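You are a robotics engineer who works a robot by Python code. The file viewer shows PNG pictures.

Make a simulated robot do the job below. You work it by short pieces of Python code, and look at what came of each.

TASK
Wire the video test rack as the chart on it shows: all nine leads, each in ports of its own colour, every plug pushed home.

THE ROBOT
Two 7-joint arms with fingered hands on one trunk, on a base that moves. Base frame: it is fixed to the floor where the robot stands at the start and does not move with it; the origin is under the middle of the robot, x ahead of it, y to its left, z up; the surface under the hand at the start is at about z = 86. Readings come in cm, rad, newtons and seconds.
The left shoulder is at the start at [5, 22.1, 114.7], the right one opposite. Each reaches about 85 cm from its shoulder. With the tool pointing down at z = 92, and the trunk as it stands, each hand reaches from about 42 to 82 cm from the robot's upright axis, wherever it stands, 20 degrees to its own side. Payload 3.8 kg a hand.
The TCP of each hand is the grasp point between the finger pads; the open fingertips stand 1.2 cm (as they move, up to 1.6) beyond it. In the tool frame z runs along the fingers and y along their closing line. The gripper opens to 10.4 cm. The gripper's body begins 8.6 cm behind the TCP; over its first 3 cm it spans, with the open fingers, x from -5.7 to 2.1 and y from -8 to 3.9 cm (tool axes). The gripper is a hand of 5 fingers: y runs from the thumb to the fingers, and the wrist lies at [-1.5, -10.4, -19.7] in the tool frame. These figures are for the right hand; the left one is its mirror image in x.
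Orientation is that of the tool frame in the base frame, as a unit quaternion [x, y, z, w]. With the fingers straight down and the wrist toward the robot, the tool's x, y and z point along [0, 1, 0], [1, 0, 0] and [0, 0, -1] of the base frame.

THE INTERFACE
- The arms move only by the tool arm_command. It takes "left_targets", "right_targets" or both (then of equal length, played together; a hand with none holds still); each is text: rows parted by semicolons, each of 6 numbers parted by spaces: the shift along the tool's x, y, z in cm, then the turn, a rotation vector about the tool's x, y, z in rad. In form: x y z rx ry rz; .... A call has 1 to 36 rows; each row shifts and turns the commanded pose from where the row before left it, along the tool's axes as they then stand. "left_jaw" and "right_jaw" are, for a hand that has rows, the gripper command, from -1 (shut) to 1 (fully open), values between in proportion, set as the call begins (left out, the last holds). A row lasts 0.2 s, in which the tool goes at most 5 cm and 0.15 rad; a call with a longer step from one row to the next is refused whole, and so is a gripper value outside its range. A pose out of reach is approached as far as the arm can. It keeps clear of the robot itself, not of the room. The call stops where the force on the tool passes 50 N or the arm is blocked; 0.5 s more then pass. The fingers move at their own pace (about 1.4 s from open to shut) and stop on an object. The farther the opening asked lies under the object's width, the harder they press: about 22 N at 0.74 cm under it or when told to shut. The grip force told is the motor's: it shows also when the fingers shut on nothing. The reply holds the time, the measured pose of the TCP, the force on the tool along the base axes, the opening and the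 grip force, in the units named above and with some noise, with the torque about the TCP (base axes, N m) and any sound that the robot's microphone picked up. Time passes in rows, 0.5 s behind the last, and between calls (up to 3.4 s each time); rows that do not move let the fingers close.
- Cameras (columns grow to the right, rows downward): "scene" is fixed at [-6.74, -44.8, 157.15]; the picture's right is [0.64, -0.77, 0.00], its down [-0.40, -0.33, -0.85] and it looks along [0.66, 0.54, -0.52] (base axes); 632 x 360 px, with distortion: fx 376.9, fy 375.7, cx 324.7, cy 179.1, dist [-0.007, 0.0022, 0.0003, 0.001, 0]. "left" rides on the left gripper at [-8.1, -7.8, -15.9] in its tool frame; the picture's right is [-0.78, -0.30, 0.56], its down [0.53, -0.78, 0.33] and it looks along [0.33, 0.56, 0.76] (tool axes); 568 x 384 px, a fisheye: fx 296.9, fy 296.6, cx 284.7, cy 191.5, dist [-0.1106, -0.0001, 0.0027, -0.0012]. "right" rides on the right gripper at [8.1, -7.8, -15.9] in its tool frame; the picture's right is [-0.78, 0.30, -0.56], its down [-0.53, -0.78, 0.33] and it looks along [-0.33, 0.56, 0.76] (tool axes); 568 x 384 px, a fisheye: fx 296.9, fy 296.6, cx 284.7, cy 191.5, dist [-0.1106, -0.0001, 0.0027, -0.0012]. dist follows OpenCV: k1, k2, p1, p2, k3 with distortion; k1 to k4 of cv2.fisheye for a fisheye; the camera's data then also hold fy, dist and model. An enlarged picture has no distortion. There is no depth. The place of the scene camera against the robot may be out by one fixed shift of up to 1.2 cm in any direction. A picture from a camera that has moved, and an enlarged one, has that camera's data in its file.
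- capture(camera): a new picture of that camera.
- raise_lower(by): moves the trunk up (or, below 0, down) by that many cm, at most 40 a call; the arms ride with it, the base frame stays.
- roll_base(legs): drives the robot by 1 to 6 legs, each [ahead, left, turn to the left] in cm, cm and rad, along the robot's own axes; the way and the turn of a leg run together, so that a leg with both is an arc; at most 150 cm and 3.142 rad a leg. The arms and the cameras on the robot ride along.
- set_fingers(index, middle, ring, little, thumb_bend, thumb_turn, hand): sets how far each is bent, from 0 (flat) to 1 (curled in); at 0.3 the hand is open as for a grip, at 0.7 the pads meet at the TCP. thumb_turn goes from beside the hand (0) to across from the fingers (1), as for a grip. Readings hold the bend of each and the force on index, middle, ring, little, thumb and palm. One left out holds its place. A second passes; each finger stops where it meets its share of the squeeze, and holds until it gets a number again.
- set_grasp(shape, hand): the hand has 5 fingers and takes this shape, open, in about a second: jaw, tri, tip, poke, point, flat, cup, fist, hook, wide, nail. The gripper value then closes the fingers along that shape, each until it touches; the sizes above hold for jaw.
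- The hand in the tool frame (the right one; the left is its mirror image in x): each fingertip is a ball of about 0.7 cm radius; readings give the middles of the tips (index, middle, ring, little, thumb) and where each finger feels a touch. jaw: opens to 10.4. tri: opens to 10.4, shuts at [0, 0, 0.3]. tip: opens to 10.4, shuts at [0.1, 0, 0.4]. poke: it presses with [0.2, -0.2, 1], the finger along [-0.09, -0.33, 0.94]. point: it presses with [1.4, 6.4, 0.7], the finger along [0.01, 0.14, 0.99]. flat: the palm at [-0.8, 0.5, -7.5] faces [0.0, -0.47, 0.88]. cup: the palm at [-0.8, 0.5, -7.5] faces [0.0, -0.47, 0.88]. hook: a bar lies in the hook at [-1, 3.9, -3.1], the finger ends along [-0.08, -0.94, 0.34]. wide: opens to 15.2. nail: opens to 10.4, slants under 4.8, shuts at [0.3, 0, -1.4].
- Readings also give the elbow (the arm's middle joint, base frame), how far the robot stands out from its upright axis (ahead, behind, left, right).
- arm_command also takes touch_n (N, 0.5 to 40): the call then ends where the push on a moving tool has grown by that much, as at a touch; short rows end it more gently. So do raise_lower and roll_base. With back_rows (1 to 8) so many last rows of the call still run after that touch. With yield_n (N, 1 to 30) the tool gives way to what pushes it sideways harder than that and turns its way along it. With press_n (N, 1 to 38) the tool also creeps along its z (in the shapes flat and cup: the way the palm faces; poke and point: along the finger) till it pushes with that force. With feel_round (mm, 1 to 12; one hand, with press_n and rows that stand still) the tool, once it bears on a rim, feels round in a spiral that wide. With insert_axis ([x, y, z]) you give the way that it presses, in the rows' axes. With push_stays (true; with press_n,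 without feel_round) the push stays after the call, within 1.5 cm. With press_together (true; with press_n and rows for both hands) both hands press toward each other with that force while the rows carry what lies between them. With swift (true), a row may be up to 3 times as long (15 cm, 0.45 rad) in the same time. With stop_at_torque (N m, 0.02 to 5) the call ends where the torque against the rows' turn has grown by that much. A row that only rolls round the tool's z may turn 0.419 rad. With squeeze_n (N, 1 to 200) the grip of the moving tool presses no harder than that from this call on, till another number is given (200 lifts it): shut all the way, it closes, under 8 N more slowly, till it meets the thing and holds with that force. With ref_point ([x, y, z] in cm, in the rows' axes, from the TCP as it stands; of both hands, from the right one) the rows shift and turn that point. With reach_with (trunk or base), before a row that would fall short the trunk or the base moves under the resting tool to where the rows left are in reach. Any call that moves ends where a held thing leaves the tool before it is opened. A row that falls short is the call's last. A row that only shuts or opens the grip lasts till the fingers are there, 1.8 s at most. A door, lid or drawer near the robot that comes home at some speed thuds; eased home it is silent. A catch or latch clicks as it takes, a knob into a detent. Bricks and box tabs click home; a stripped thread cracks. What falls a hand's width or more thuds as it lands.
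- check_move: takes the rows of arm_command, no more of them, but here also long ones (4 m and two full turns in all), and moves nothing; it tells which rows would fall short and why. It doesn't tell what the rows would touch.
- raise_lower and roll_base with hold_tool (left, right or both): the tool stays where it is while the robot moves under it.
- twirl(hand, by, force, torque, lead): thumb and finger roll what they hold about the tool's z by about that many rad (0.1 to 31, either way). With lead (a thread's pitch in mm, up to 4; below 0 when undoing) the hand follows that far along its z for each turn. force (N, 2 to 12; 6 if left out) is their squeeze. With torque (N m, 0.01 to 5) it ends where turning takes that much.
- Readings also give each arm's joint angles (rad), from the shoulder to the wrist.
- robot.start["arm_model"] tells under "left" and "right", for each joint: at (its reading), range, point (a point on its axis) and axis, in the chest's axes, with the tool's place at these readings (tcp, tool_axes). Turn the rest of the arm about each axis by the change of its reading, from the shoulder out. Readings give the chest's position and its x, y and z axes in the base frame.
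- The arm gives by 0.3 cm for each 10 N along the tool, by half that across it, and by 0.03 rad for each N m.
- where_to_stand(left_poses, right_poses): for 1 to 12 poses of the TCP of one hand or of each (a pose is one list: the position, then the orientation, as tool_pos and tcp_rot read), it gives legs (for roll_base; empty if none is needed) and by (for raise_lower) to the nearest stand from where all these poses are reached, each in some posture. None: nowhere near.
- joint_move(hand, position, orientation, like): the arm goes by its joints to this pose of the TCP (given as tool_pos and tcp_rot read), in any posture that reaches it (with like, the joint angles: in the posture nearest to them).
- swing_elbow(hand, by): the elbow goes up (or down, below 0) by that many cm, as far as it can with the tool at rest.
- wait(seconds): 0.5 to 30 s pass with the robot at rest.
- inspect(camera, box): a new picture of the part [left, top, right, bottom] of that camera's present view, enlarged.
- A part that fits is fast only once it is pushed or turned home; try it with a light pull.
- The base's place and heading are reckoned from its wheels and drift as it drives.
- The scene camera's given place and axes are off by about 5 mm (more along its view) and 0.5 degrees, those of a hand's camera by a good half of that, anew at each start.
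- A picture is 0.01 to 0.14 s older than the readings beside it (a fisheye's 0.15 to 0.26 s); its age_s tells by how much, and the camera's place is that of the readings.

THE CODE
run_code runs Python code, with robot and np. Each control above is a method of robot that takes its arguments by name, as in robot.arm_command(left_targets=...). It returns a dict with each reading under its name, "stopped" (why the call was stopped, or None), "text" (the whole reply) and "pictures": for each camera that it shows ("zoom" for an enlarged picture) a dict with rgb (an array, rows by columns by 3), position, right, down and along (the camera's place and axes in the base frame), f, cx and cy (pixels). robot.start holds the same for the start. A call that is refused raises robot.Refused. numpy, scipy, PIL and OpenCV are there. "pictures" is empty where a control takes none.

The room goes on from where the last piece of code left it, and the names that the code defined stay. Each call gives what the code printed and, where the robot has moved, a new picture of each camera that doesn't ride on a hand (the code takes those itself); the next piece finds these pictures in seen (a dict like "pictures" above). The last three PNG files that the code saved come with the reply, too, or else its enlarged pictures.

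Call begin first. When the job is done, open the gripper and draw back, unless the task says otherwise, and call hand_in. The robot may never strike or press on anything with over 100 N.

Request:
begin()

```text
The code runs in /workdir/runs/start0.
t: 0.0
left_tool_pos: [42.98, 20.64, 125.17]
left_tcp_rot: [0.707, 0.707, 0.0, 0.0]
left_ft_force: [-0.4, -0.4, 0.6]
left_torque: [0.01, 0.01, -0.01]
left_opening: 10.38
left_gripper_force: 0.0
left_shape: jaw
left_bend: [0.3, 0.3, 0.3, 0.3, 0.3, 0.97]
left_finger forces: [0.0, 0.0, 0.0, 0.0, 0.0, 0.0]
left_fingertips: [[-0.65, 5.83, 0.3], [1.13, 5.91, 0.41], [2.79, 6.03, 0.04], [4.27, 5.71, -1.79], [0.07, -5.87, 0.19]]
left_joint angles: [1.957, 0.899, -0.864, 1.904, 1.449, -2.011, 0.89]
left_elbow: [23.94, 43.75, 121.38]
right_tool_pos: [41.67, -23.05, 134.21]
right_tcp_rot: [0.707, 0.707, 0.0, 0.0]
right_ft_force: [0.0, 0.3, 0.0]
right_torque: [0.02, 0.02, 0.0]
right_opening: 10.35
right_gripper_force: 0.0
right_shape: jaw
right_bend: [0.3, 0.3, 0.3, 0.3, 0.3, 0.97]
right_finger forces: [0.0, 0.1, 0.0, 0.0, 0.0, 0.0]
right_fingertips: [[0.63, 5.84, 0.36], [-1.1, 5.93, 0.31], [-2.77, 5.94, -0.01], [-4.28, 5.78, -1.89], [0.05, -5.84, 0.15]]
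right_joint angles: [2.374, 0.867, -1.143, 1.609, -1.541, 2.011, -2.391]
right_elbow: [20.8, -42.86, 128.46]
trunk travel left (down, up): [-22.5, 23.1]
robot x, y, heading: [-0.1, -0.07, 0.006]
stands out: [50.6, 31.6, 51.5, 50.2]
chest position: [1.15, -0.03, 115.2]
chest axes: [[0.99, 0.0, -0.1411], [0.0, 1.0, 0.0], [0.1411, 0.0, 0.99]]
at 0 s; pictures: scene
```

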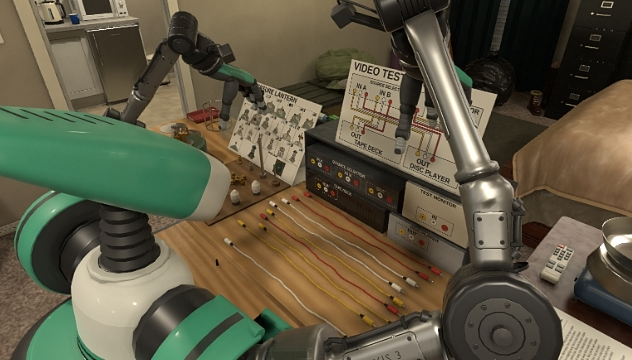

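```python
from PIL import Image
import cv2, json
print(robot.start.keys())
print(robot.start['arm_model'])
def save(p,name,scale=1):
    im=Image.fromarray(np.asarray(p['rgb']).astype(np.uint8))
    if scale!=1: im=im.resize((int(im.width*scale),int(im.height*scale)),Image.LANCZOS)
    im.save(name)
r=robot.inspect(camera='scene',box=[290,50,510,270])
z=r['pictures']['zoom']; print({k:v for k,v in z.items() if k!='rgb'}, z['rgb'].shape)
save(z,'a.png')
r=robot.capture(camera='left'); save(r['pictures']['left'],'b.png',2)
print({k:v for k,v in r['pictures']['left'].items() if k!='rgb'})
r=robot.capture(camera='right'); save(r['pictures']['right'],'c.png',2)
print(r['text'])
```

```text
dict_keys(['stopped', 'text', 't', 'left_tool_pos', 'left_tcp_rot', 'left_ft_force', 'left_torque', 'left_opening', 'left_gripper_force', 'left_shape', 'left_bend', 'left_finger forces', 'left_fingertips', 'left_joint angles', 'left_elbow', 'right_tool_pos', 'right_tcp_rot', 'right_ft_force', 'right_torque', 'right_opening', 'right_gripper_force', 'right_shape', 'right_bend', 'right_finger forces', 'right_fingertips', 'right_joint angles', 'right_elbow', 'trunk travel left (down, up)', 'robot x, y, heading', 'stands out', 'chest position', 'chest axes', 'pictures', 'arm_model'])
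{'left': {'at': [1.95651, 0.89919, -0.86341, 1.90503, 1.44915, -2.0101, 0.89064], 'range': [[-1.15192, 2.96706], [-0.40143, 2.56563], [-2.56563, 2.56563], [0.03491, 2.51327], [-2.86234, 2.86234], [-2.00713, 2.00713], [-3.00197, 3.00197]], 'point': [[3.97, 15.21, 0.02], [3.97, 22.11, 0.02], [9.02, 28.97, 2.08], [21.71, 43.57, 9.31], [24.68, 37.91, 18.14], [26.92, 22.22, 33.83], [30.82, 22.22, 29.95]], 'axis': [[0.0, -1.0, 0.0], [-0.3764, 0.0, 0.9265], [-0.5765, -0.7828, -0.2342], [0.7574, -0.4043, -0.5127], [-0.1006, 0.7036, -0.7034], [-0.5486, -0.6291, -0.5508], [-0.7085, -0.0001, 0.7058]], 'slides': [False, False, False, False, False, False, False], 'tcp': [40.04, 20.72, 15.78], 'tool_axes': [[-0.0002, 1.0, 0.0], [0.99, 0.0002, 0.1411], [0.1411, 0.0, -0.99]]}, 'right': {'at': [2.37382, 0.86708, -1.14319, 1.60937, -1.542, 2.00992, -2.39058], 'range': [[-1.15192, 2.96706], [-0.40143, 2.56563], [-2.56563, 2.56563], [0.03491, 2.51327], [-2.86234, 2.86234], [-2.00713, 2.00713], [-3.00197, 3.00197]], 'point': [[3.97, -15.21, 0.02], [3.97, -22.11, 0.02], [7.91, -28.79, 4.1], [17.63, -42.63, 15.95], [20.72, -38.33, 25.48], [24.42, -24.55, 42.62], [28.32, -24.56, 38.74]], 'axis': [[0.0, -1.0, 0.0], [0.7196, 0.0, -0.6944], [0.4494, -0.7624, 0.4656], [-0.8743, -0.2684, 0.4044], [0.1659, 0.6178, 0.7686], [-0.4811, 0.7311, -0.4838], [0.7086, -0.0006, -0.7056]], 'slides': [False, False, False, False, False, False, False], 'tcp': [37.55, -23.07, 24.57], 'tool_axes': [[0.0006, 1.0, -0.0003], [0.99, -0.0005, 0.1413], [0.1413, -0.0004, -0.99]]}}
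{'position': array([ -6.74, -44.8 , 157.15]), 'right': array([ 0.6377, -0.7703,  0.    ]), 'down': array([-0.4042, -0.3346, -0.8513]), 'along': array([ 0.6558,  0.5428, -0.5247]), 'f': 609.8, 'cx': 194.0, 'cy': 209.8, 'age_s': 0.094} (357, 632, 3)
{'position': array([ 35.2 ,  12.59, 141.14]), 'right': array([-0.2951, -0.776 , -0.5574]), 'down': array([-0.7778,  0.534 , -0.3315]), 'along': array([ 0.5548,  0.3357, -0.7612]), 'f': 296.9, 'cx': 284.7, 'cy': 191.5, 'fy': 296.6, 'dist': array([-1.106e-01, -1.000e-04,  2.700e-03, -1.200e-03]), 'model': 'fisheye', 'age_s': 0.153}
taken
at 0 s; pictures: a.png, b.png, c.png
```

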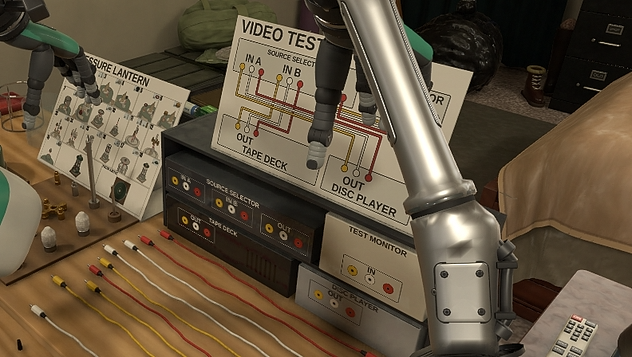

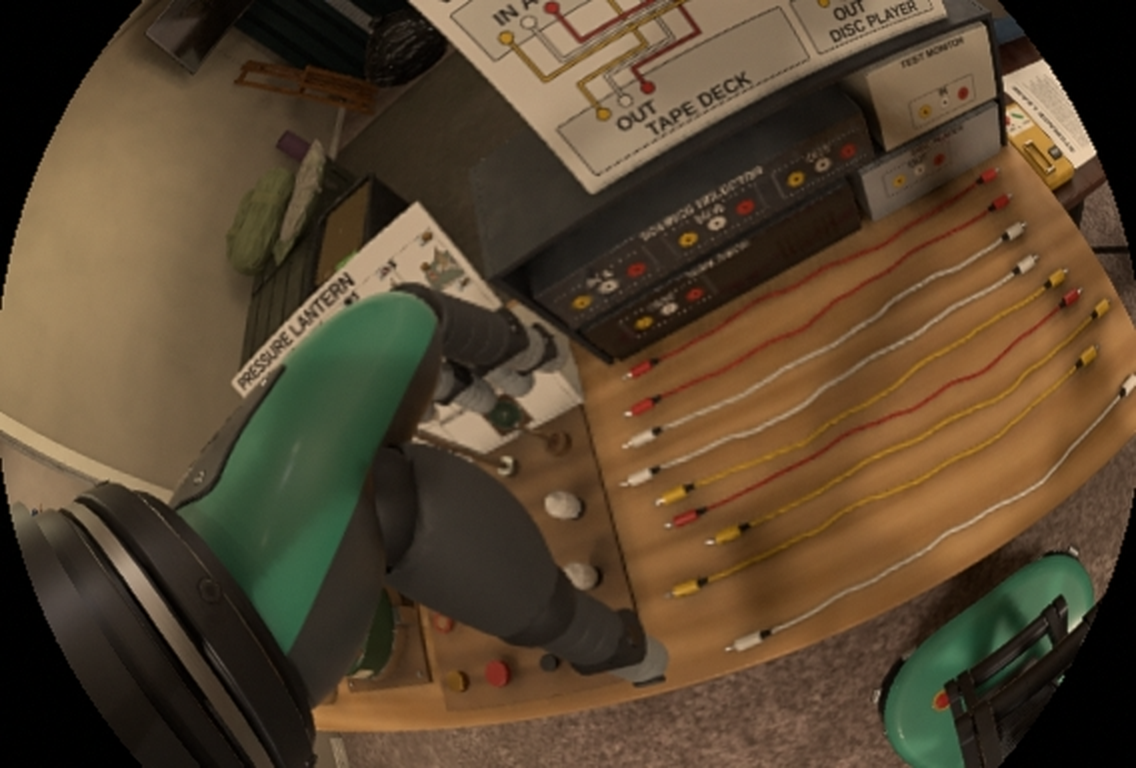

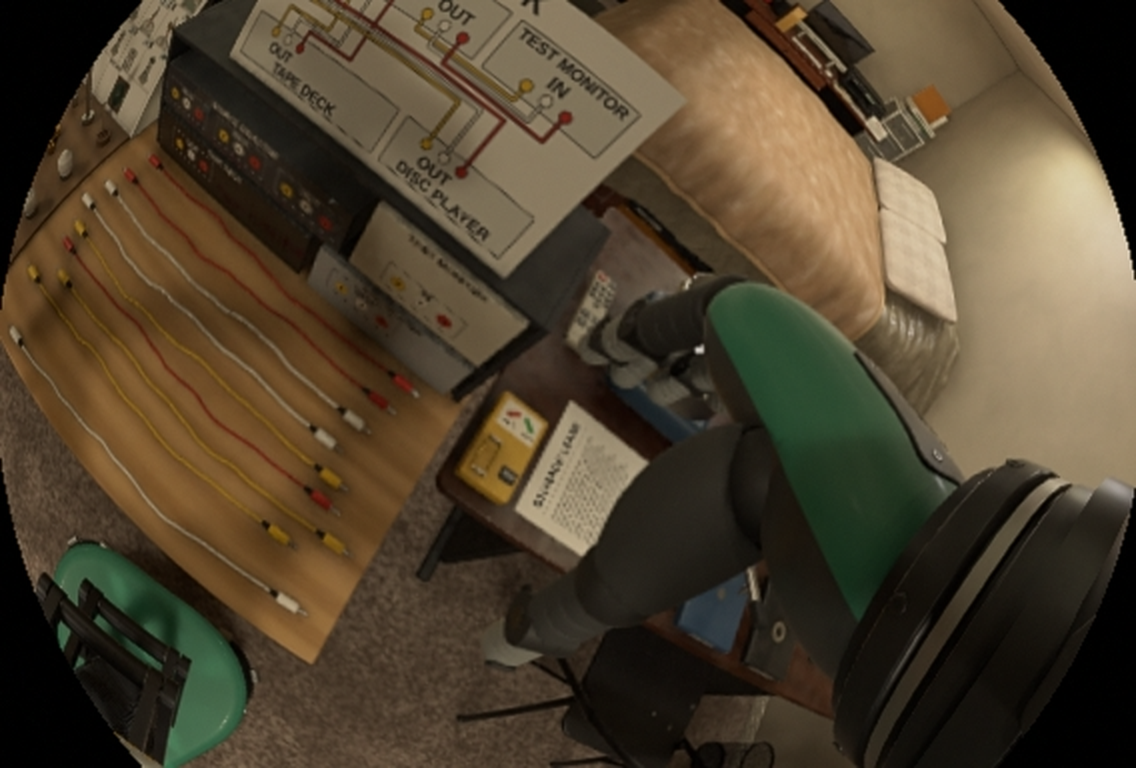

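```python
from scipy.spatial.transform import Rotation as Rot
def cap(c):
    return robot.capture(camera=c)['pictures'][c]
def zoom(c,box):
    return robot.inspect(camera=c,box=[int(b) for b in box])['pictures']['zoom']
def ray(p,u,v):
    f=p['f']; fy=p.get('fy',f)
    pt=np.array([[[u,v]]],float)
    K=np.array([[f,0,p['cx']],[0,fy,p['cy']],[0,0,1.]])
    if p.get('model')=='fisheye':
        x=(u-p['cx'])/f; y=(v-p['cy'])/fy
        td=np.hypot(x,y); th=td; k=p['dist']
        for i in range(30):
            g=th*(1+k[0]*th**2+k[1]*th**4+k[2]*th**6+k[3]*th**8)-td
            dg=1+3*k[0]*th**2+5*k[1]*th**4+7*k[2]*th**6+9*k[3]*th**8
            th-=g/dg
        s=np.sin(th)/max(td,1e-9)
        d=np.array([x*s,y*s,np.cos(th)])
    elif 'dist' in p:
        x,y=cv2.undistortPoints(pt,K,np.array(p['dist']))[0,0]; d=np.array([x,y,1])
    else:
        d=np.array([(u-p['cx'])/f,(v-p['cy'])/fy,1])
    w=d[0]*np.array(p['right'])+d[1]*np.array(p['down'])+d[2]*np.array(p['along'])
    return np.array(p['position'],float), w/np.linalg.norm(w)
def proj(p,P):
    P=np.atleast_2d(np.array(P,float))
    d=P-np.array(p['position'])
    c=np.stack([d@np.array(p['right']),d@np.array(p['down']),d@np.array(p['along'])],-1)
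    f=p['f']; fy=p.get('fy',f)
    if p.get('model')=='fisheye':
        r=np.hypot(c[:,0],c[:,1]); th=np.arctan2(r,c[:,2]); k=p['dist']
        td=th*(1+k[0]*th**2+k[1]*th**4+k[2]*th**6+k[3]*th**8)
        x=c[:,0]/np.maximum(r,1e-9)*td; y=c[:,1]/np.maximum(r,1e-9)*td
    else:
        x=c[:,0]/c[:,2]; y=c[:,1]/c[:,2]
        if 'dist' in p:
            k1,k2,p1,p2,k3=p['dist']; r2=x*x+y*y; s=1+k1*r2+k2*r2**2+k3*r2**3
            x,y=x*s+2*p1*x*y+p2*(r2+2*x*x), y*s+p1*(r2+2*y*y)+2*p2*x*y
    return np.stack([x*f+p['cx'],y*fy+p['cy']],-1).squeeze()
def onplane(p,u,v,axis,val):
    o,d=ray(p,u,v); return o+d*(val-o[axis])/d[axis]
def tri(obs):
    A=np.zeros((3,3)); b=np.zeros(3); rs=[]
    for p,u,v in obs:
        o,d=ray(p,u,v); M=np.eye(3)-np.outer(d,d); A+=M; b+=M@o; rs.append((o,M))
    X=np.linalg.solve(A,b)
    return X,[float(np.linalg.norm(M@(X-o))) for o,M in rs]
np.set_printoptions(precision=2,suppress=True,linewidth=160)
L0=cap('left'); R0=cap('right'); S0=cap('scene')
zr=zoom('right',[100,0,350,150]); save(zr,'a.png',2)
zl=zoom('left',[200,0,480,110]); save(zl,'b.png',2)
zs=zoom('scene',[335,55,500,195]); save(zs,'c.png',2)
print(zr['rgb'].shape,zl['rgb'].shape,zs['rgb'].shape)
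print({k:v for k,v in zr.items() if k!='rgb'})
```

```text
(568, 568, 3) (568, 568, 3) (357, 632, 3)
{'position': array([ 34.05, -14.95, 150.23]), 'right': array([ 0.3 , -0.78,  0.56]), 'down': array([-0.78, -0.53, -0.33]), 'along': array([ 0.56, -0.33, -0.76]), 'f': 409.9, 'cx': 451.2, 'cy': 547.5, 'age_s': 0.231}
at 0 s; pictures: a.png, b.png, c.png
```

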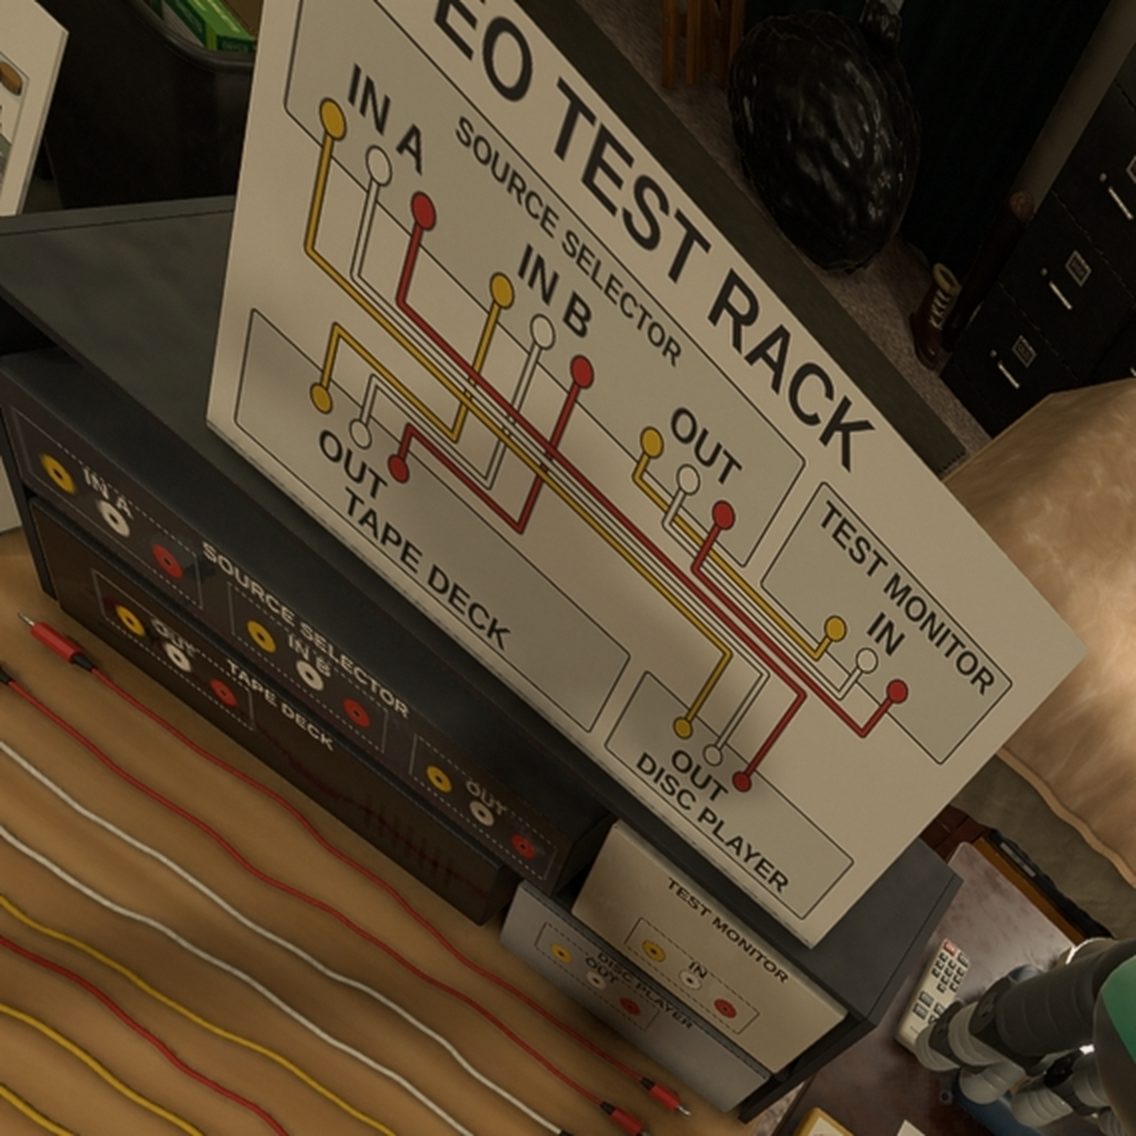

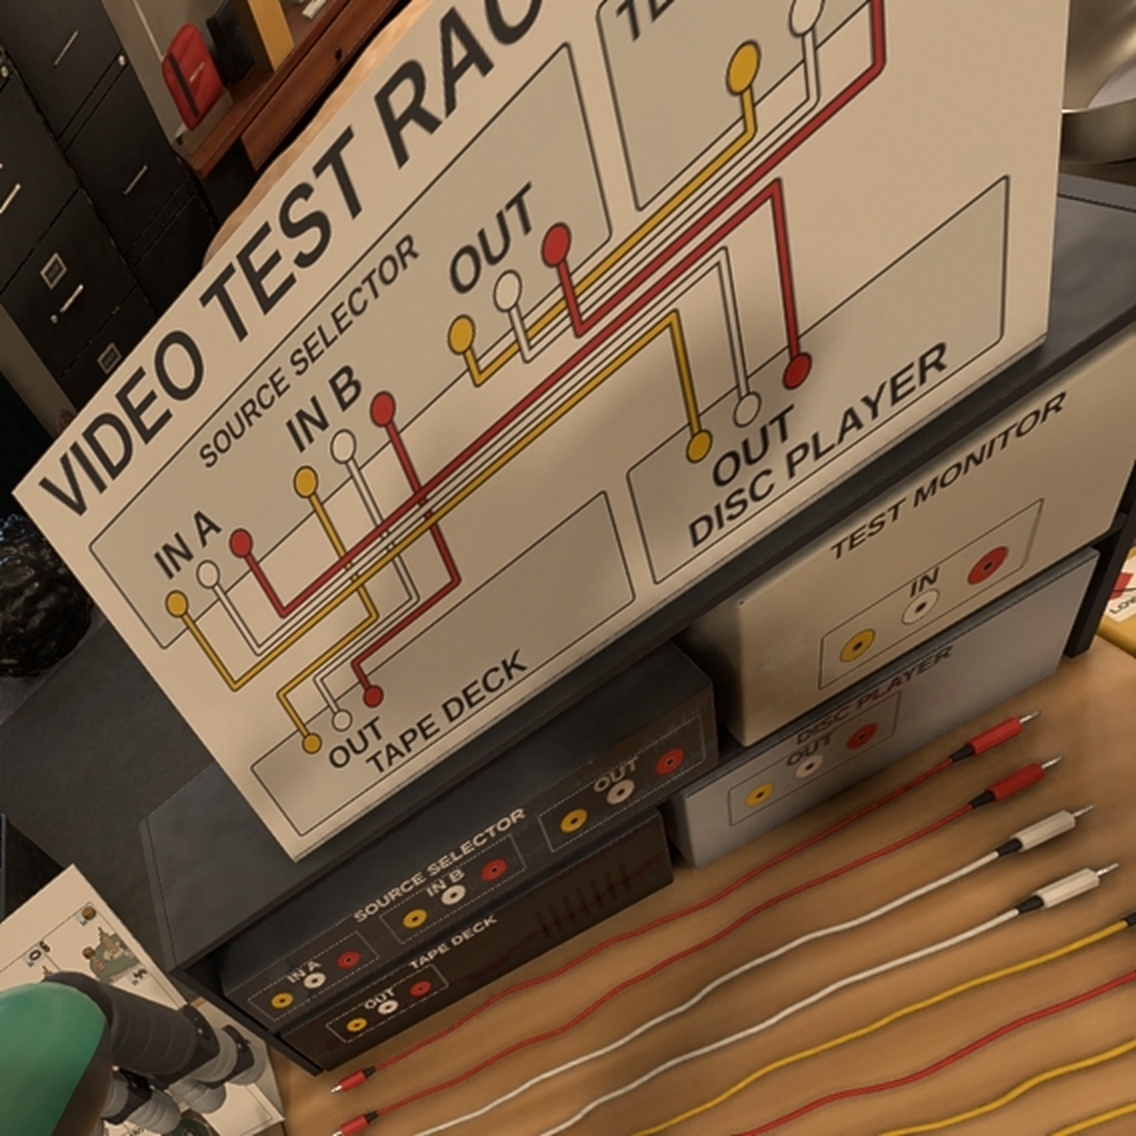

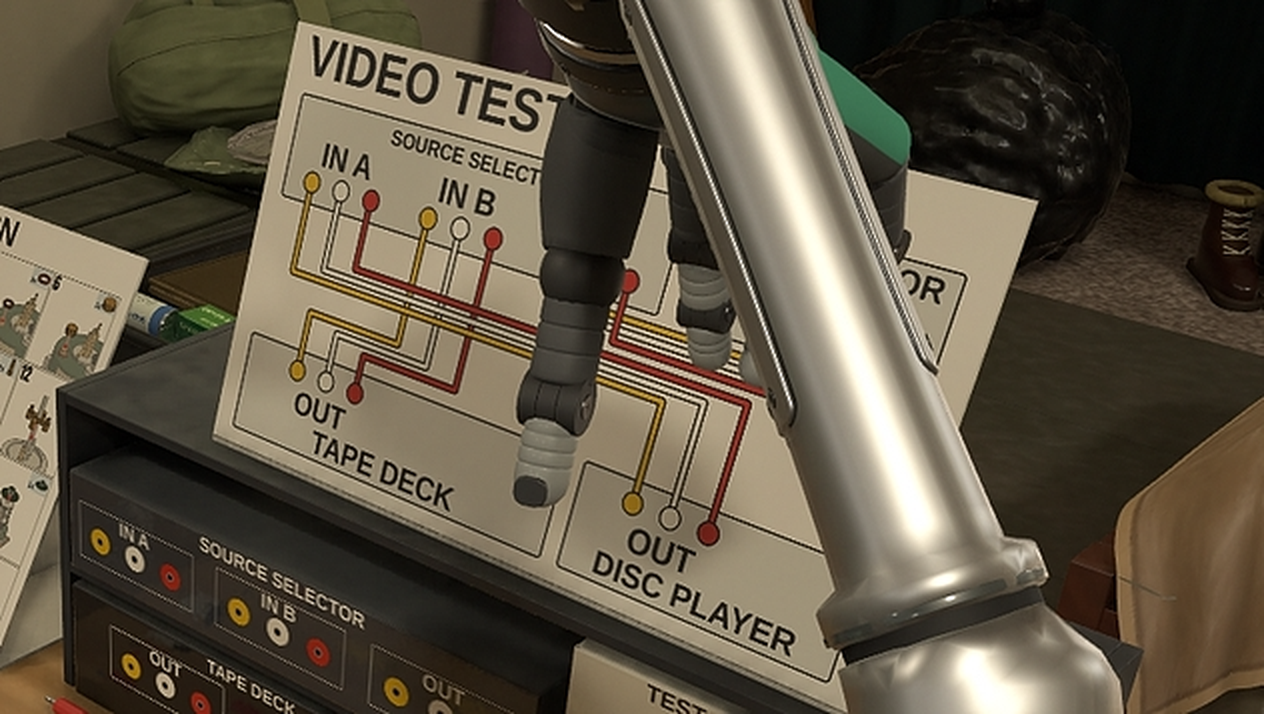

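```python
pr={'AY':(58,472),'AW':(114,520),'AR':(167,561),'BY':(261,636),'BW':(309,675),'BR':(356,714),'OY':(438,778),'OW':(481,812),'OR':(523,846),'TY':(129,620),'TW':(177,657),'TR':(223,692),'DY':(560,953),'DW':(595,980),'DR':(630,1007),'MY':(654,951),'MW':(690,979),'MR':(725,1008)}
pl={'AY':(281,1000),'AW':(314,980),'AR':(348,959),'BY':(414,917),'BW':(453,894),'BR':(493,870),'OY':(573,820),'OW':(620,791),'OR':(669,761),'TY':(356,1025),'TW':(388,1007),'TR':(420,988),'DY':(759,794),'DW':(809,765),'DR':(862,736),'MY':(857,645),'MW':(920,606),'MR':(987,565)}
port0={}
for k in pr:
    X,e=tri([(zr,pr[k][0]/2-.25,pr[k][1]/2-.25),(zl,pl[k][0]/2-.25,pl[k][1]/2-.25)])
    port0[k]=X; print(k,X,np.round(e,2))
# plugs (from fisheye 2x)
Lp=[((641,369),(154,161)),((640,407),(130,176)),((644,437),(110,187)),((640,477),(88,201)),((675,495),(81,228)),((685,518),(69,243)),((727,535),(64,276)),((686,588),(33,272)),((748,641),(15,334))]
Rp=[((987,177),(403,383)),((1000,203),(380,401)),((1013,232),(353,419)),((1026,264),(326,439)),((1058,278),(331,479)),((1071,297),(320,499)),((1102,309),(334,544)),((1088,355),(279,535)),((1131,383),(288,602))]
for a,b in Lp+Rp:
    X,e=tri([(L0,a[0]/2-.25,a[1]/2-.25),(R0,b[0]/2-.25,b[1]/2-.25)]); print(X,np.round(e,2))
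for nm,a,b in [('racktopL',(175,968),(0,262)),('chartBL',(298,858),(208,425)),('chartBR',(1047,341),(810,948))]:
    print(nm,tri([(zl,a[0]/2,a[1]/2),(zr,b[0]/2,b[1]/2)]))
for u,v in [(313,661),(457,402),(100,450)]:
    print(onplane(R0,u/2,v/2,2,86))
for u,v in [(625,600),(585,410),(450,710),(612,362),(640,697)]:
    print(onplane(L0,u/2,v/2,2,86))
```

```text
AY [74.93 27.53 97.38] [0.21 0.21]
AW [74.46 24.13 97.38] [0.16 0.16]
AR [73.94 20.76 97.64] [0.21 0.21]
BY [73.17 14.65 97.88] [0.2 0.2]
BW [72.71 11.38 97.94] [0.23 0.23]
BR [72.4   8.16 97.8 ] [0.22 0.22]
OY [71.57  2.17 98.15] [0.27 0.27]
OW [71.16 -1.08 98.24] [0.29 0.29]
OR [70.86 -4.34 98.16] [0.29 0.29]
TY [74.49 24.62 88.97] [0.26 0.26]
TW [74.01 21.21 89.14] [0.28 0.28]
TR [73.62 17.91 89.27] [0.27 0.27]
DY [70.21 -9.61 89.94] [0.3 0.3]
DW [ 69.83 -12.84  90.02] [0.29 0.29]
DR [ 69.56 -16.16  89.81] [0.32 0.32]
MY [ 69.6  -15.23  98.27] [0.31 0.31]
MW [ 69.21 -18.38  98.39] [0.34 0.34]
MR [ 68.85 -21.61  98.35] [0.32 0.32]
[72.33 28.34 84.96] [0.22 0.22]
[68.75 30.72 83.71] [0.14 0.14]
[64.47 31.25 85.24] [0.26 0.26]
[61.17 34.01 83.78] [0.27 0.27]
[57.18 30.97 84.09] [0.4 0.4]
[54.21 30.84 84.36] [0.41 0.41]
[50.22 27.32 84.64] [0.45 0.45]
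[47.06 33.43 84.87] [0.41 0.41]
[38.89 29.22 85.45] [0.47 0.47]
[ 66.69 -22.5   85.29] [0.37 0.37]
[ 62.97 -21.06  85.19] [0.38 0.38]
[ 58.86 -19.18  85.72] [0.38 0.38]
[ 54.84 -17.48  85.92] [0.38 0.38]
[ 50.95 -20.12  86.2 ] [0.42 0.42]
[ 48.2  -19.99  86.36] [0.4 0.4]
[ 44.5  -23.63  85.93] [0.45 0.45]
[ 42.07 -17.59  86.04] [0.38 0.38]
[ 35.64 -21.44  86.6 ] [0.47 0.47]
racktopL (array([ 80.34,  33.42, 102.86]), [0.27617690837479464, 0.276176908374795])
chartBL (array([ 75.52,  18.63, 107.6 ]), [0.19687794878187104, 0.1968779487818552])
chartBR (array([ 70.25, -23.32, 107.84]), [0.36437649829251634, 0.364376498292498])
[ 31.15 -26.62  86.  ]
[ 68.61 -29.69  86.  ]
[37.43  6.42 86.  ]
[48.07 39.78 86.  ]
[70.86 36.27 86.  ]
[42.56 69.61 86.  ]
[74.39 30.81 86.  ]
[37.11 42.06 86.  ]
at 0 s; pictures: none, as the robot has not moved
```

```python
ST={'r':robot.start}
def upd(r):
    ST['r']=r
    if r.get('stopped'): print('STOPPED:',r['stopped'])
    return r
for sh in ['tri','nail','tip']:
    r=upd(robot.set_grasp(shape=sh,hand='right'))
    print(sh,'open',r['right_bend'],r['right_fingertips'],r['right_opening'])
    for j in [-0.5,-0.75]:
        r=upd(robot.arm_command(right_targets='0 0 0 0 0 0',right_jaw=j))
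        print(sh,j,r['right_bend'],r['right_fingertips'],r['right_opening'])
print(r['text'])
print(r['pictures'].keys())
r=upd(robot.set_grasp(shape='tip',hand='left'))
r=upd(robot.arm_command(left_targets='0 0 0 0 0 0',left_jaw=-0.75))
R1=cap('right'); save(R1,'a.png',2)
S1=cap('scene')
uv=proj(S1,np.array(r['right_tool_pos'])+[0,0,5]); z1=zoom('scene',[uv[0]-70,uv[1]-60,uv[0]+70,uv[1]+60]); save(z1,'b.png',2)
uv=proj(S1,np.array(r['left_tool_pos'])+[0,0,5]); z1=zoom('scene',[uv[0]-55,uv[1]-50,uv[0]+55,uv[1]+40]); save(z1,'c.png',2)
```

```text
tri open [0.31, 0.3, 0.92, 0.92, 0.3, 0.97] [[0.82, 5.77, 0.29], [-0.86, 5.94, 0.46], [-2.46, -0.68, -5.01], [-3.54, -0.98, -5.52], [0.05, -5.84, 0.15]] 10.21
tri -0.5 [0.6, 0.6, 0.95, 0.96, 0.6, 1.0] [[0.83, 1.98, 0.41], [-0.9, 2.02, 0.36], [-2.48, -0.75, -5.48], [-3.64, -0.91, -6.11], [-0.03, -2.1, 0.31]] 2.6
tri -0.75 [0.66, 0.66, 0.95, 0.96, 0.65, 1.0] [[0.81, 1.34, 0.37], [-0.94, 1.29, 0.33], [-2.48, -0.75, -5.48], [-3.68, -0.74, -6.15], [-0.01, -1.23, 0.21]] 1.47
nail open [0.32, 0.91, 0.95, 0.96, 0.33, 0.98] [[0.12, 5.63, 0.28], [-0.84, -0.42, -4.34], [-2.48, -0.75, -5.48], [-3.67, -0.8, -6.17], [-0.07, -5.82, 0.15]] 9.67
nail -0.5 [0.71, 0.93, 0.95, 0.96, 0.5, 1.0] [[0.17, 2.04, -1.31], [-0.85, -0.39, -4.68], [-2.48, -0.75, -5.48], [-3.67, -0.8, -6.17], [0.16, -2.11, -1.48]] 2.6
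nail -0.75 [0.74, 0.93, 0.95, 0.96, 0.5, 1.0] [[0.31, 1.32, -1.36], [-0.85, -0.39, -4.68], [-2.52, -0.67, -5.58], [-3.57, -0.76, -6.24], [0.27, -1.46, -1.65]] 1.33
tip open [0.33, 0.93, 0.95, 0.96, 0.34, 0.97] [[0.08, 5.57, 0.25], [-0.85, -0.39, -4.68], [-2.52, -0.67, -5.58], [-3.57, -0.76, -6.24], [0.15, -5.65, 0.19]] 9.11
tip -0.5 [0.6, 0.93, 0.95, 0.96, 0.61, 1.0] [[0.06, 2.02, 0.45], [-0.85, -0.39, -4.68], [-2.52, -0.67, -5.58], [-3.7, -0.8, -6.22], [-0.04, -2.01, 0.31]] 2.56
tip -0.75 [0.67, 0.93, 0.95, 0.96, 0.66, 1.0] [[0.12, 1.1, 0.39], [-0.85, -0.39, -4.68], [-2.58, -0.65, -5.56], [-3.7, -0.8, -6.22], [-0.06, -1.18, 0.28]] 1.15
t: 12.9
left_tool_pos: [42.97, 20.64, 125.17]
left_tcp_rot: [0.707, 0.707, 0.0, 0.0]
left_ft_force: [0.2, 0.2, 0.1]
left_mean force: [0.07, -0.24, 0.17]
left_torque: [0.01, 0.02, -0.01]
left_opening: 10.38
left_gripper_force: 0.1
left_shape: jaw
left_bend: [0.3, 0.3, 0.3, 0.3, 0.3, 0.97]
left_finger forces: [0.0, 0.0, 0.1, 0.0, 0.0, 0.0]
left_fingertips: [[-0.65, 5.83, 0.3], [1.13, 5.91, 0.41], [2.79, 6.03, 0.04], [4.27, 5.71, -1.79], [0.07, -5.87, 0.19]]
left_joint angles: [1.957, 0.899, -0.864, 1.904, 1.449, -2.011, 0.89]
left_elbow: [23.94, 43.75, 121.38]
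right_tool_pos: [41.66, -23.05, 134.22]
right_tcp_rot: [0.707, 0.707, 0.0, 0.0]
right_ft_force: [0.1, 0.1, 0.4]
right_mean force: [-0.13, -0.06, -0.06]
right_torque: [0.01, 0.0, 0.02]
right_opening: 1.15
right_gripper_force: 0.0
right_shape: tip
right_bend: [0.67, 0.93, 0.95, 0.96, 0.66, 1.0]
right_finger forces: [0.0, 0.0, 0.1, 0.0, 0.0, 0.0]
right_fingertips: [[0.12, 1.1, 0.39], [-0.85, -0.39, -4.68], [-2.58, -0.65, -5.56], [-3.7, -0.8, -6.22], [-0.06, -1.18, 0.28]]
right_joint angles: [2.374, 0.867, -1.143, 1.609, -1.543, 2.011, -2.391]
right_elbow: [20.8, -42.86, 128.46]
right joints allow a turn about the tool's z of: [0.873, -0.698]
trunk travel left (down, up): [-22.5, 23.1]
robot x, y, heading: [-0.1, -0.07, 0.006]
stands out: [50.6, 31.6, 51.5, 50.2]
chest position: [1.15, -0.03, 115.2]
chest axes: [[0.99, 0.0, -0.141], [0.0, 1.0, 0.0], [0.141, 0.0, 0.99]]
dict_keys([])
at 16 s; pictures: scene, a.png, b.png, c.png
```

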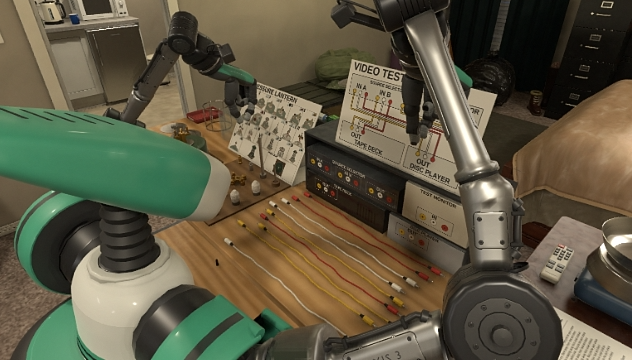

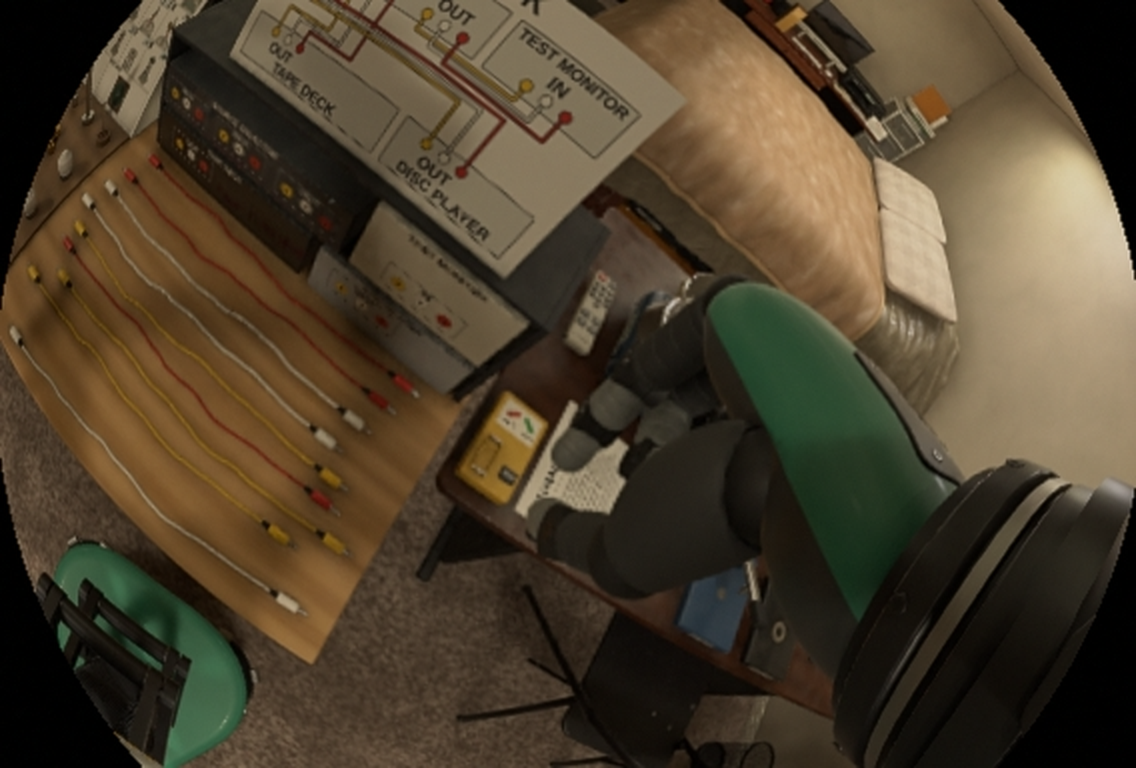

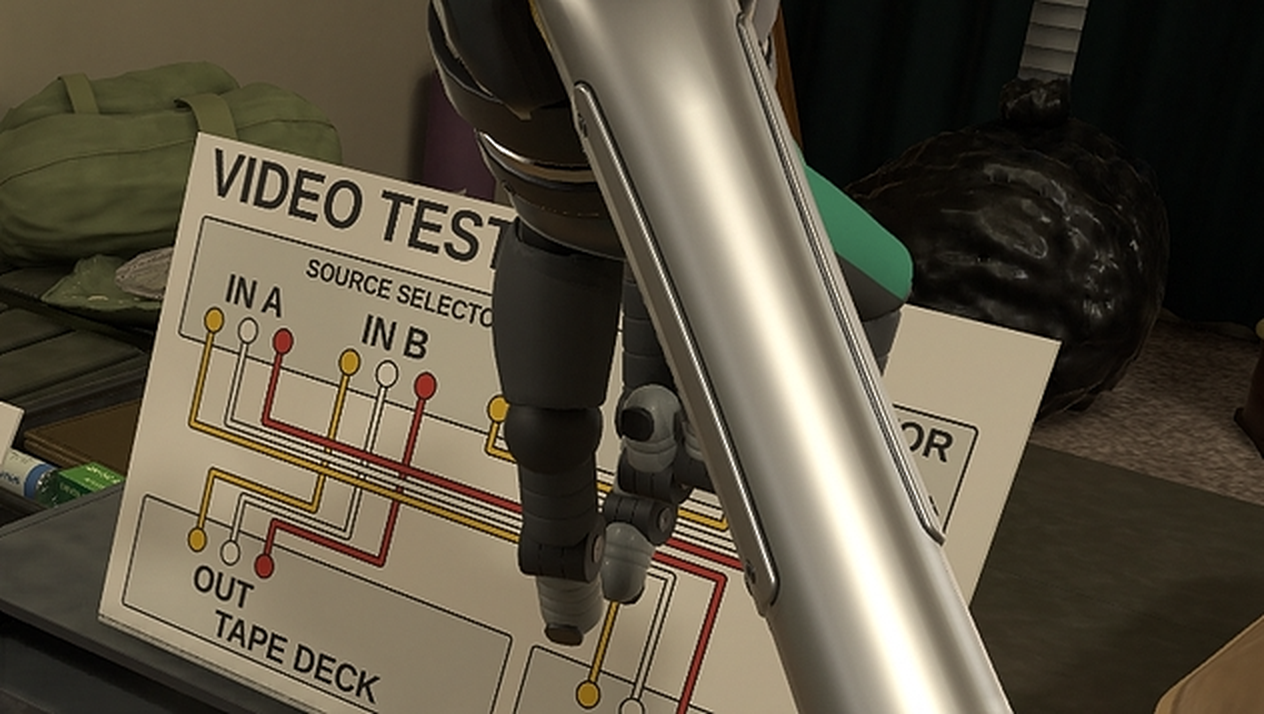

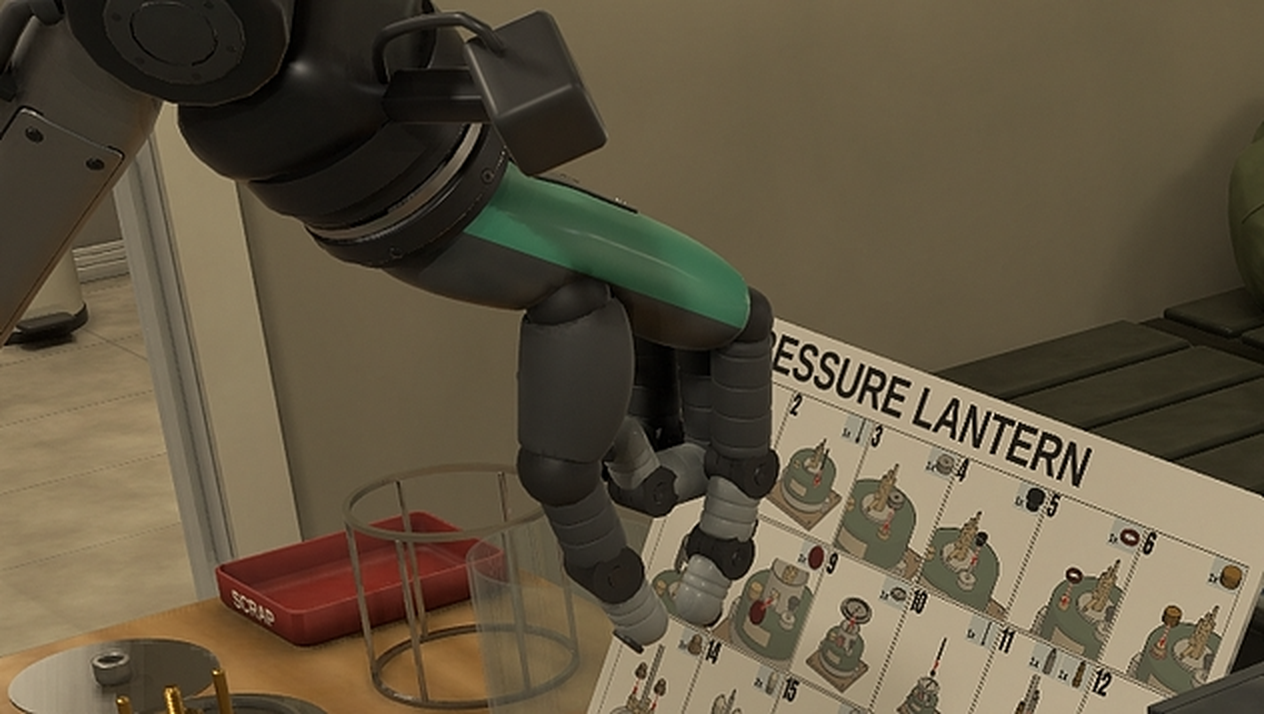

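```python
from scipy.optimize import least_squares
AM=robot.start['arm_model']
def chest(r=None):
    r=r or ST['r']; return np.array(r['chest position'],float), np.array(r['chest axes'],float).T
def fkc(h,q):
    m=AM[h]; R=np.eye(3); t=np.zeros(3); pts=[]
    for i in range(7):
        a=np.array(m['axis'][i]); a=a/np.linalg.norm(a); p=np.array(m['point'][i])
        pts.append(R@p+t)
        Ri=Rot.from_rotvec(a*(q[i]-m['at'][i])).as_matrix()
        t=t+R@(p-Ri@p); R=R@Ri
    return R@np.array(m['tcp'])+t, R@np.array(m['tool_axes']).T, np.array(pts)
def fk(h,q,ch=None):
    c,C=ch or chest(); p,R,pts=fkc(h,q); return c+C@p, C@R, c+pts@C.T
def ik(h,p,R,q0,ch=None,w=0.02):
    rg=np.array(AM[h]['range']); mid=rg.mean(1); q0=np.clip(q0,rg[:,0]+1e-3,rg[:,1]-1e-3)
    def f(q):
        pp,RR,_=fk(h,q,ch)
        return np.r_[pp-p,20*Rot.from_matrix(RR@R.T).as_rotvec(),w*(q-q0),0.1*((q-mid)/(rg[:,1]-mid))**5]
    s=least_squares(f,q0,bounds=(rg[:,0],rg[:,1]))
    return s.x,np.linalg.norm(s.fun[:6]),np.minimum(s.x-rg[:,0],rg[:,1]-s.x).min()
def pose(h,r=None):
    r=r or ST['r']; return np.array(r[h+'_tool_pos'],float), Rot.from_quat(r[h+'_tcp_rot']).as_matrix()
def joints(h): return np.array(ST['r'][h+'_joint angles'])
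UP=np.array([0,0,1.])
def unit(v): v=np.array(v,float); return v/np.linalg.norm(v)
def gR(h,f,a,roll=0):
    # plug axis f, tilt a (deg): little-finger side leads. roll>0 leans the hand to the thumb side
    f=unit(f); u=unit(UP-(UP@f)*f); l=np.cross(u,f); s=1 if h=='right' else -1
    ro=np.radians(roll); u2=np.cos(ro)*u-np.sin(ro)*s*l
    a=np.radians(a); z=np.sin(a)*f-np.cos(a)*u2; x=-s*(np.cos(a)*f+np.sin(a)*u2); y=np.cross(z,x)
    return np.stack([x,y,z],1)
YAW=-0.123; NF=np.array([np.cos(YAW),np.sin(YAW),0]); NL=np.array([-np.sin(YAW),np.cos(YAW),0])
for h,tests in [('right',[((66.7,-22.5,86.5),-NL),((55,-17.5,86.5),-NL),((44.5,-23.6,86.5),-NL),((35.6,-21.4,86.5),-NL),(port0['BY']-2.5*NF,NF),(port0['DY']-2.5*NF,NF),(port0['MR']-2.5*NF,NF)]),
                ('left',[((72,28,86.5),NL),((61,33,86.5),NL),((47,33,86.5),NL),((39,29,86.5),NL),(port0['TR']-2.5*NF,NF),(port0['AY']-2.5*NF,NF),(port0['OR']-2.5*NF,NF)])]:
    q0=np.array([0.8,0.7,-0.6,1.3,0,0,0]); 
    for p,f in tests:
        for a in [20,45]:
            q,e,m=ik(h,np.array(p),gR(h,f,a),joints(h))
            print(h,np.round(p,0),a,q,round(e,2),round(m,2),'elbow',fk(h,q)[2][3])
```

```text
right [ 67. -22.  86.] 20 [ 1.74  0.54 -1.89  1.29 -2.22  1.17 -2.14] 0.0 0.64 elbow [ 31.54 -34.84 114.44]
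right [ 67. -22.  86.] 45 [ 1.73  0.27 -2.05  1.09 -2.31  1.4  -2.22] 0.0 0.51 elbow [ 33.96 -27.33 113.88]
right [ 55. -18.  86.] 20 [ 1.81  0.67 -1.94  1.82 -2.3   1.41 -1.81] 0.0 0.56 elbow [ 29.73 -38.03 115.9 ]
right [ 55. -18.  86.] 45 [ 1.87  0.33 -2.15  1.62 -2.23  1.64 -1.88] 0.0 0.37 elbow [ 33.43 -29.15 117.6 ]
right [ 44. -24.  86.] 20 [ 1.78  1.05 -1.95  2.28 -2.46  1.52 -1.77] 0.0 0.24 elbow [ 22.15 -46.02 114.7 ]
right [ 44. -24.  86.] 45 [ 1.98  0.59 -2.27  2.12 -2.29  1.75 -1.68] 0.0 0.26 elbow [ 30.23 -36.41 119.71]
right [ 36. -21.  86.] 20 [ 1.76  1.02 -2.    2.51 -2.48  1.71 -1.57] 0.86 0.0 elbow [ 22.67 -45.64 114.3 ]
right [ 36. -21.  86.] 45 [ 2.13  0.37 -2.4   2.36 -2.07  1.76 -1.31] 0.0 0.16 elbow [ 31.49 -30.91 124.01]
right [71. 15. 98.] 20 [ 2.11 -0.1  -2.35  1.11 -1.57  0.17 -3.  ] 8.14 0.0 elbow [ 32.44 -17.   123.97]
right [71. 15. 98.] 45 [ 2.16 -0.26 -2.57  1.02 -1.63  0.06 -3.  ] 1.87 0.0 elbow [ 31.22 -13.17 124.54]
right [68. -9. 90.] 20 [ 2.06  0.33 -2.57  1.12 -2.86 -0.55 -1.99] 2.69 0.0 elbow [ 32.38 -30.07 121.98]
right [68. -9. 90.] 45 [ 2.09  0.49 -2.43  1.49 -2.56  0.01 -2.71] 0.0 0.14 elbow [ 30.75 -34.12 122.34]
right [ 66. -21.  98.] 20 [ 2.36  0.75 -2.57  1.71 -2.1   0.05 -3.  ] 9.71 0.0 elbow [ 24.52 -40.86 126.2 ]
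right [ 66. -21.  98.] 45 [ 2.34  0.79 -2.57  1.6  -2.86 -0.2  -2.52] 1.95 0.0 elbow [ 24.11 -41.78 125.33]
left [72. 28. 86.] 20 [ 1.43  0.58 -1.34  1.05  0.77 -1.02  0.39] 0.0 0.98 elbow [ 30.28  35.62 108.08]
left [72. 28. 86.] 45 [ 1.45  0.45 -1.52  1.04  0.4  -1.19  0.49] 0.0 0.82 elbow [ 31.74  32.15 107.63]
left [61. 33. 86.] 20 [ 1.32  1.02 -1.33  1.66  0.73 -1.1   0.56] 0.0 0.86 elbow [ 21.68  45.53 108.64]
left [61. 33. 86.] 45 [ 1.39  0.88 -1.53  1.68  0.35 -1.36  0.62] 0.0 0.65 elbow [ 24.86  42.79 108.23]
left [47. 33. 86.] 20 [ 1.23  1.42 -1.37  2.22  0.63 -1.15  0.8 ] 0.0 0.29 elbow [ 11.86  50.5  111.82]
left [47. 33. 86.] 45 [ 1.31  1.2  -1.58  2.23  0.25 -1.56  0.79] 0.0 0.28 elbow [ 17.43  48.18 109.35]
left [39. 29. 86.] 20 [ 1.56  1.51 -1.8   2.51  0.52 -1.26  1.  ] 0.16 0.0 elbow [  9.61  51.05 113.31]
left [39. 29. 86.] 45 [ 1.34  1.19 -1.74  2.48  0.19 -1.79  0.94] 0.0 0.04 elbow [ 17.6   48.07 109.25]
left [71. 18. 89.] 20 [ 1.54  0.19 -0.85  0.19  1.58 -1.36 -1.95] 0.33 0.16 elbow [ 34.08  25.46 111.64]
left [71. 18. 89.] 45 [ 1.09  0.56 -0.7   1.09  1.56 -0.99 -1.89] 0.0 0.96 elbow [ 27.34  35.94 101.46]
left [72. 28. 97.] 20 [ 1.68  0.34 -0.93  0.19  1.66 -1.47 -1.99] 2.19 0.16 elbow [ 33.45  29.57 115.4 ]
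left [72. 28. 97.] 45 [ 1.28  0.62 -0.63  0.88  1.64 -1.23 -2.01] 0.0 0.78 elbow [ 28.63  37.57 106.46]
left [68. -4. 98.] 20 [ 1.62  0.01 -1.1   0.56  1.64 -1.22 -1.38] 0.0 0.42 elbow [ 34.32  19.87 113.26]
left [68. -4. 98.] 45 [ 1.41  0.34 -1.13  1.25  1.34 -0.82 -1.21] 0.0 0.74 elbow [ 32.57  29.36 107.38]
at 16 s; pictures: none, as the robot has not moved
```

```python
def quat(R): return Rot.from_matrix(R).as_quat().tolist()
qs=np.array([1.2,0.7,-0.8,1.8,1.4,-0.9,-1.3])
p=np.array([50,-18,112.]); R=gR('right',NF,45)
q,e,m=ik('right',p,R,qs); print(q,e,m,fk('right',q)[2][[3,5]])
q0=joints('right')
for s in np.linspace(0,1,11):
    pp,RR,pts=fk('right',q0+(q-q0)*s); print(round(s,1),pp,pts[3],pts[5],pp+RR@[8.1,-7.8,-15.9])
```

```text
[ 1.27  1.21 -0.68  2.2   1.49 -1.1  -0.76] 0.00017848824247303067 0.31349326353843177 [[ 16.9  -48.84 111.65]
 [ 35.93 -26.79 127.01]]
0.0 [ 41.78 -23.13 134.24] [ 20.85 -42.66 128.51] [ 31.33 -24.59 153.96] [ 33.99 -15.   150.13]
0.1 [ 40.97 -14.25 133.21] [ 21.56 -43.41 126.39] [ 33.11 -25.04 151.16] [ 33.53 -14.39 151.2 ]
0.2 [ 37.45  -7.25 135.65] [ 21.97 -44.13 124.28] [ 34.56 -25.47 148.31] [ 33.97 -15.81 152.79]
0.3 [ 34.16  -3.94 141.25] [ 22.11 -44.83 122.2 ] [ 35.69 -25.86 145.44] [ 36.27 -18.92 153.51]
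0.4 [ 33.84  -4.65 147.93] [ 21.97 -45.5  120.21] [ 36.51 -26.21 142.58] [ 40.27 -22.6  151.89]
0.5 [ 37.7   -8.26 152.69] [ 21.58 -46.14 118.33] [ 37.04 -26.5  139.77] [ 44.66 -25.59 147.17]
0.6 [ 44.8  -12.81 152.84] [ 20.97 -46.74 116.6 ] [ 37.29 -26.72 137.02] [ 47.58 -27.02 139.82]
0.7 [ 52.38 -16.48 147.18] [ 20.16 -47.32 115.04] [ 37.29 -26.87 134.35] [ 47.54 -26.84 131.42]
0.8 [ 57.11 -18.29 136.59] [ 19.19 -47.86 113.69] [ 37.05 -26.93 131.78] [ 44.21 -25.65 123.99]
0.9 [ 56.5  -18.41 123.71] [ 18.09 -48.37 112.55] [ 36.59 -26.91 129.33] [ 38.52 -24.35 119.16]
1.0 [ 50. -18. 112.] [ 16.9  -48.84 111.65] [ 35.93 -26.79 127.01] [ 32.2  -23.66 117.52]
at 16 s; pictures: none, as the robot has not moved
```

```python
try:
    r=upd(robot.joint_move(hand='right',position=p.tolist(),orientation=quat(R),like=q.tolist()))
    print(r['text'])
except robot.Refused as ex:
    print('refused',ex)
```

```text
t: 20.4
left_tool_pos: [42.98, 20.67, 125.16]
left_tcp_rot: [0.707, 0.707, 0.0, 0.0]
left_ft_force: [-0.2, -1.0, -0.6]
left_torque: [-0.04, -0.04, 0.0]
left_opening: 1.23
left_gripper_force: 0.1
left_shape: tip
left_bend: [0.64, 0.93, 0.95, 0.96, 0.65, 1.0]
left_finger forces: [0.1, 0.0, 0.0, 0.0, 0.0, 0.0]
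left_fingertips: [[-0.03, 1.34, 0.43], [0.94, -0.37, -4.68], [2.51, -0.72, -5.45], [3.7, -0.81, -6.13], [0.01, -1.37, 0.37]]
left_joint angles: [1.95, 0.902, -0.864, 1.909, 1.449, -2.005, 0.892]
left_elbow: [23.55, 43.75, 121.51]
right_tool_pos: [50.0, -18.13, 111.92]
right_tcp_rot: [0.057, 0.922, -0.023, 0.383]
right_ft_force: [0.2, -0.4, 0.1]
right_torque: [0.0, 0.02, 0.01]
right_opening: 1.36
right_gripper_force: 0.0
right_shape: tip
right_bend: [0.65, 0.93, 0.95, 0.96, 0.65, 1.0]
right_finger forces: [0.0, 0.1, 0.1, 0.1, 0.0, 0.0]
right_fingertips: [[0.09, 1.31, 0.41], [-0.85, -0.39, -4.68], [-2.58, -0.65, -5.56], [-3.7, -0.8, -6.22], [0.0, -1.26, 0.33]]
right_joint angles: [1.396, 1.265, -0.833, 2.203, 1.525, -1.031, -0.764]
right_elbow: [15.7, -49.16, 113.38]
trunk travel left (down, up): [-22.5, 23.1]
robot x, y, heading: [-0.1, -0.07, 0.006]
stands out: [51.6, 31.6, 51.5, 56.7]
chest position: [1.16, -0.09, 115.35]
chest axes: [[0.9903, 0.0, -0.1391], [0.0, 1.0, 0.0], [0.1391, 0.0, 0.9903]]
at 20 s; pictures: scene
```

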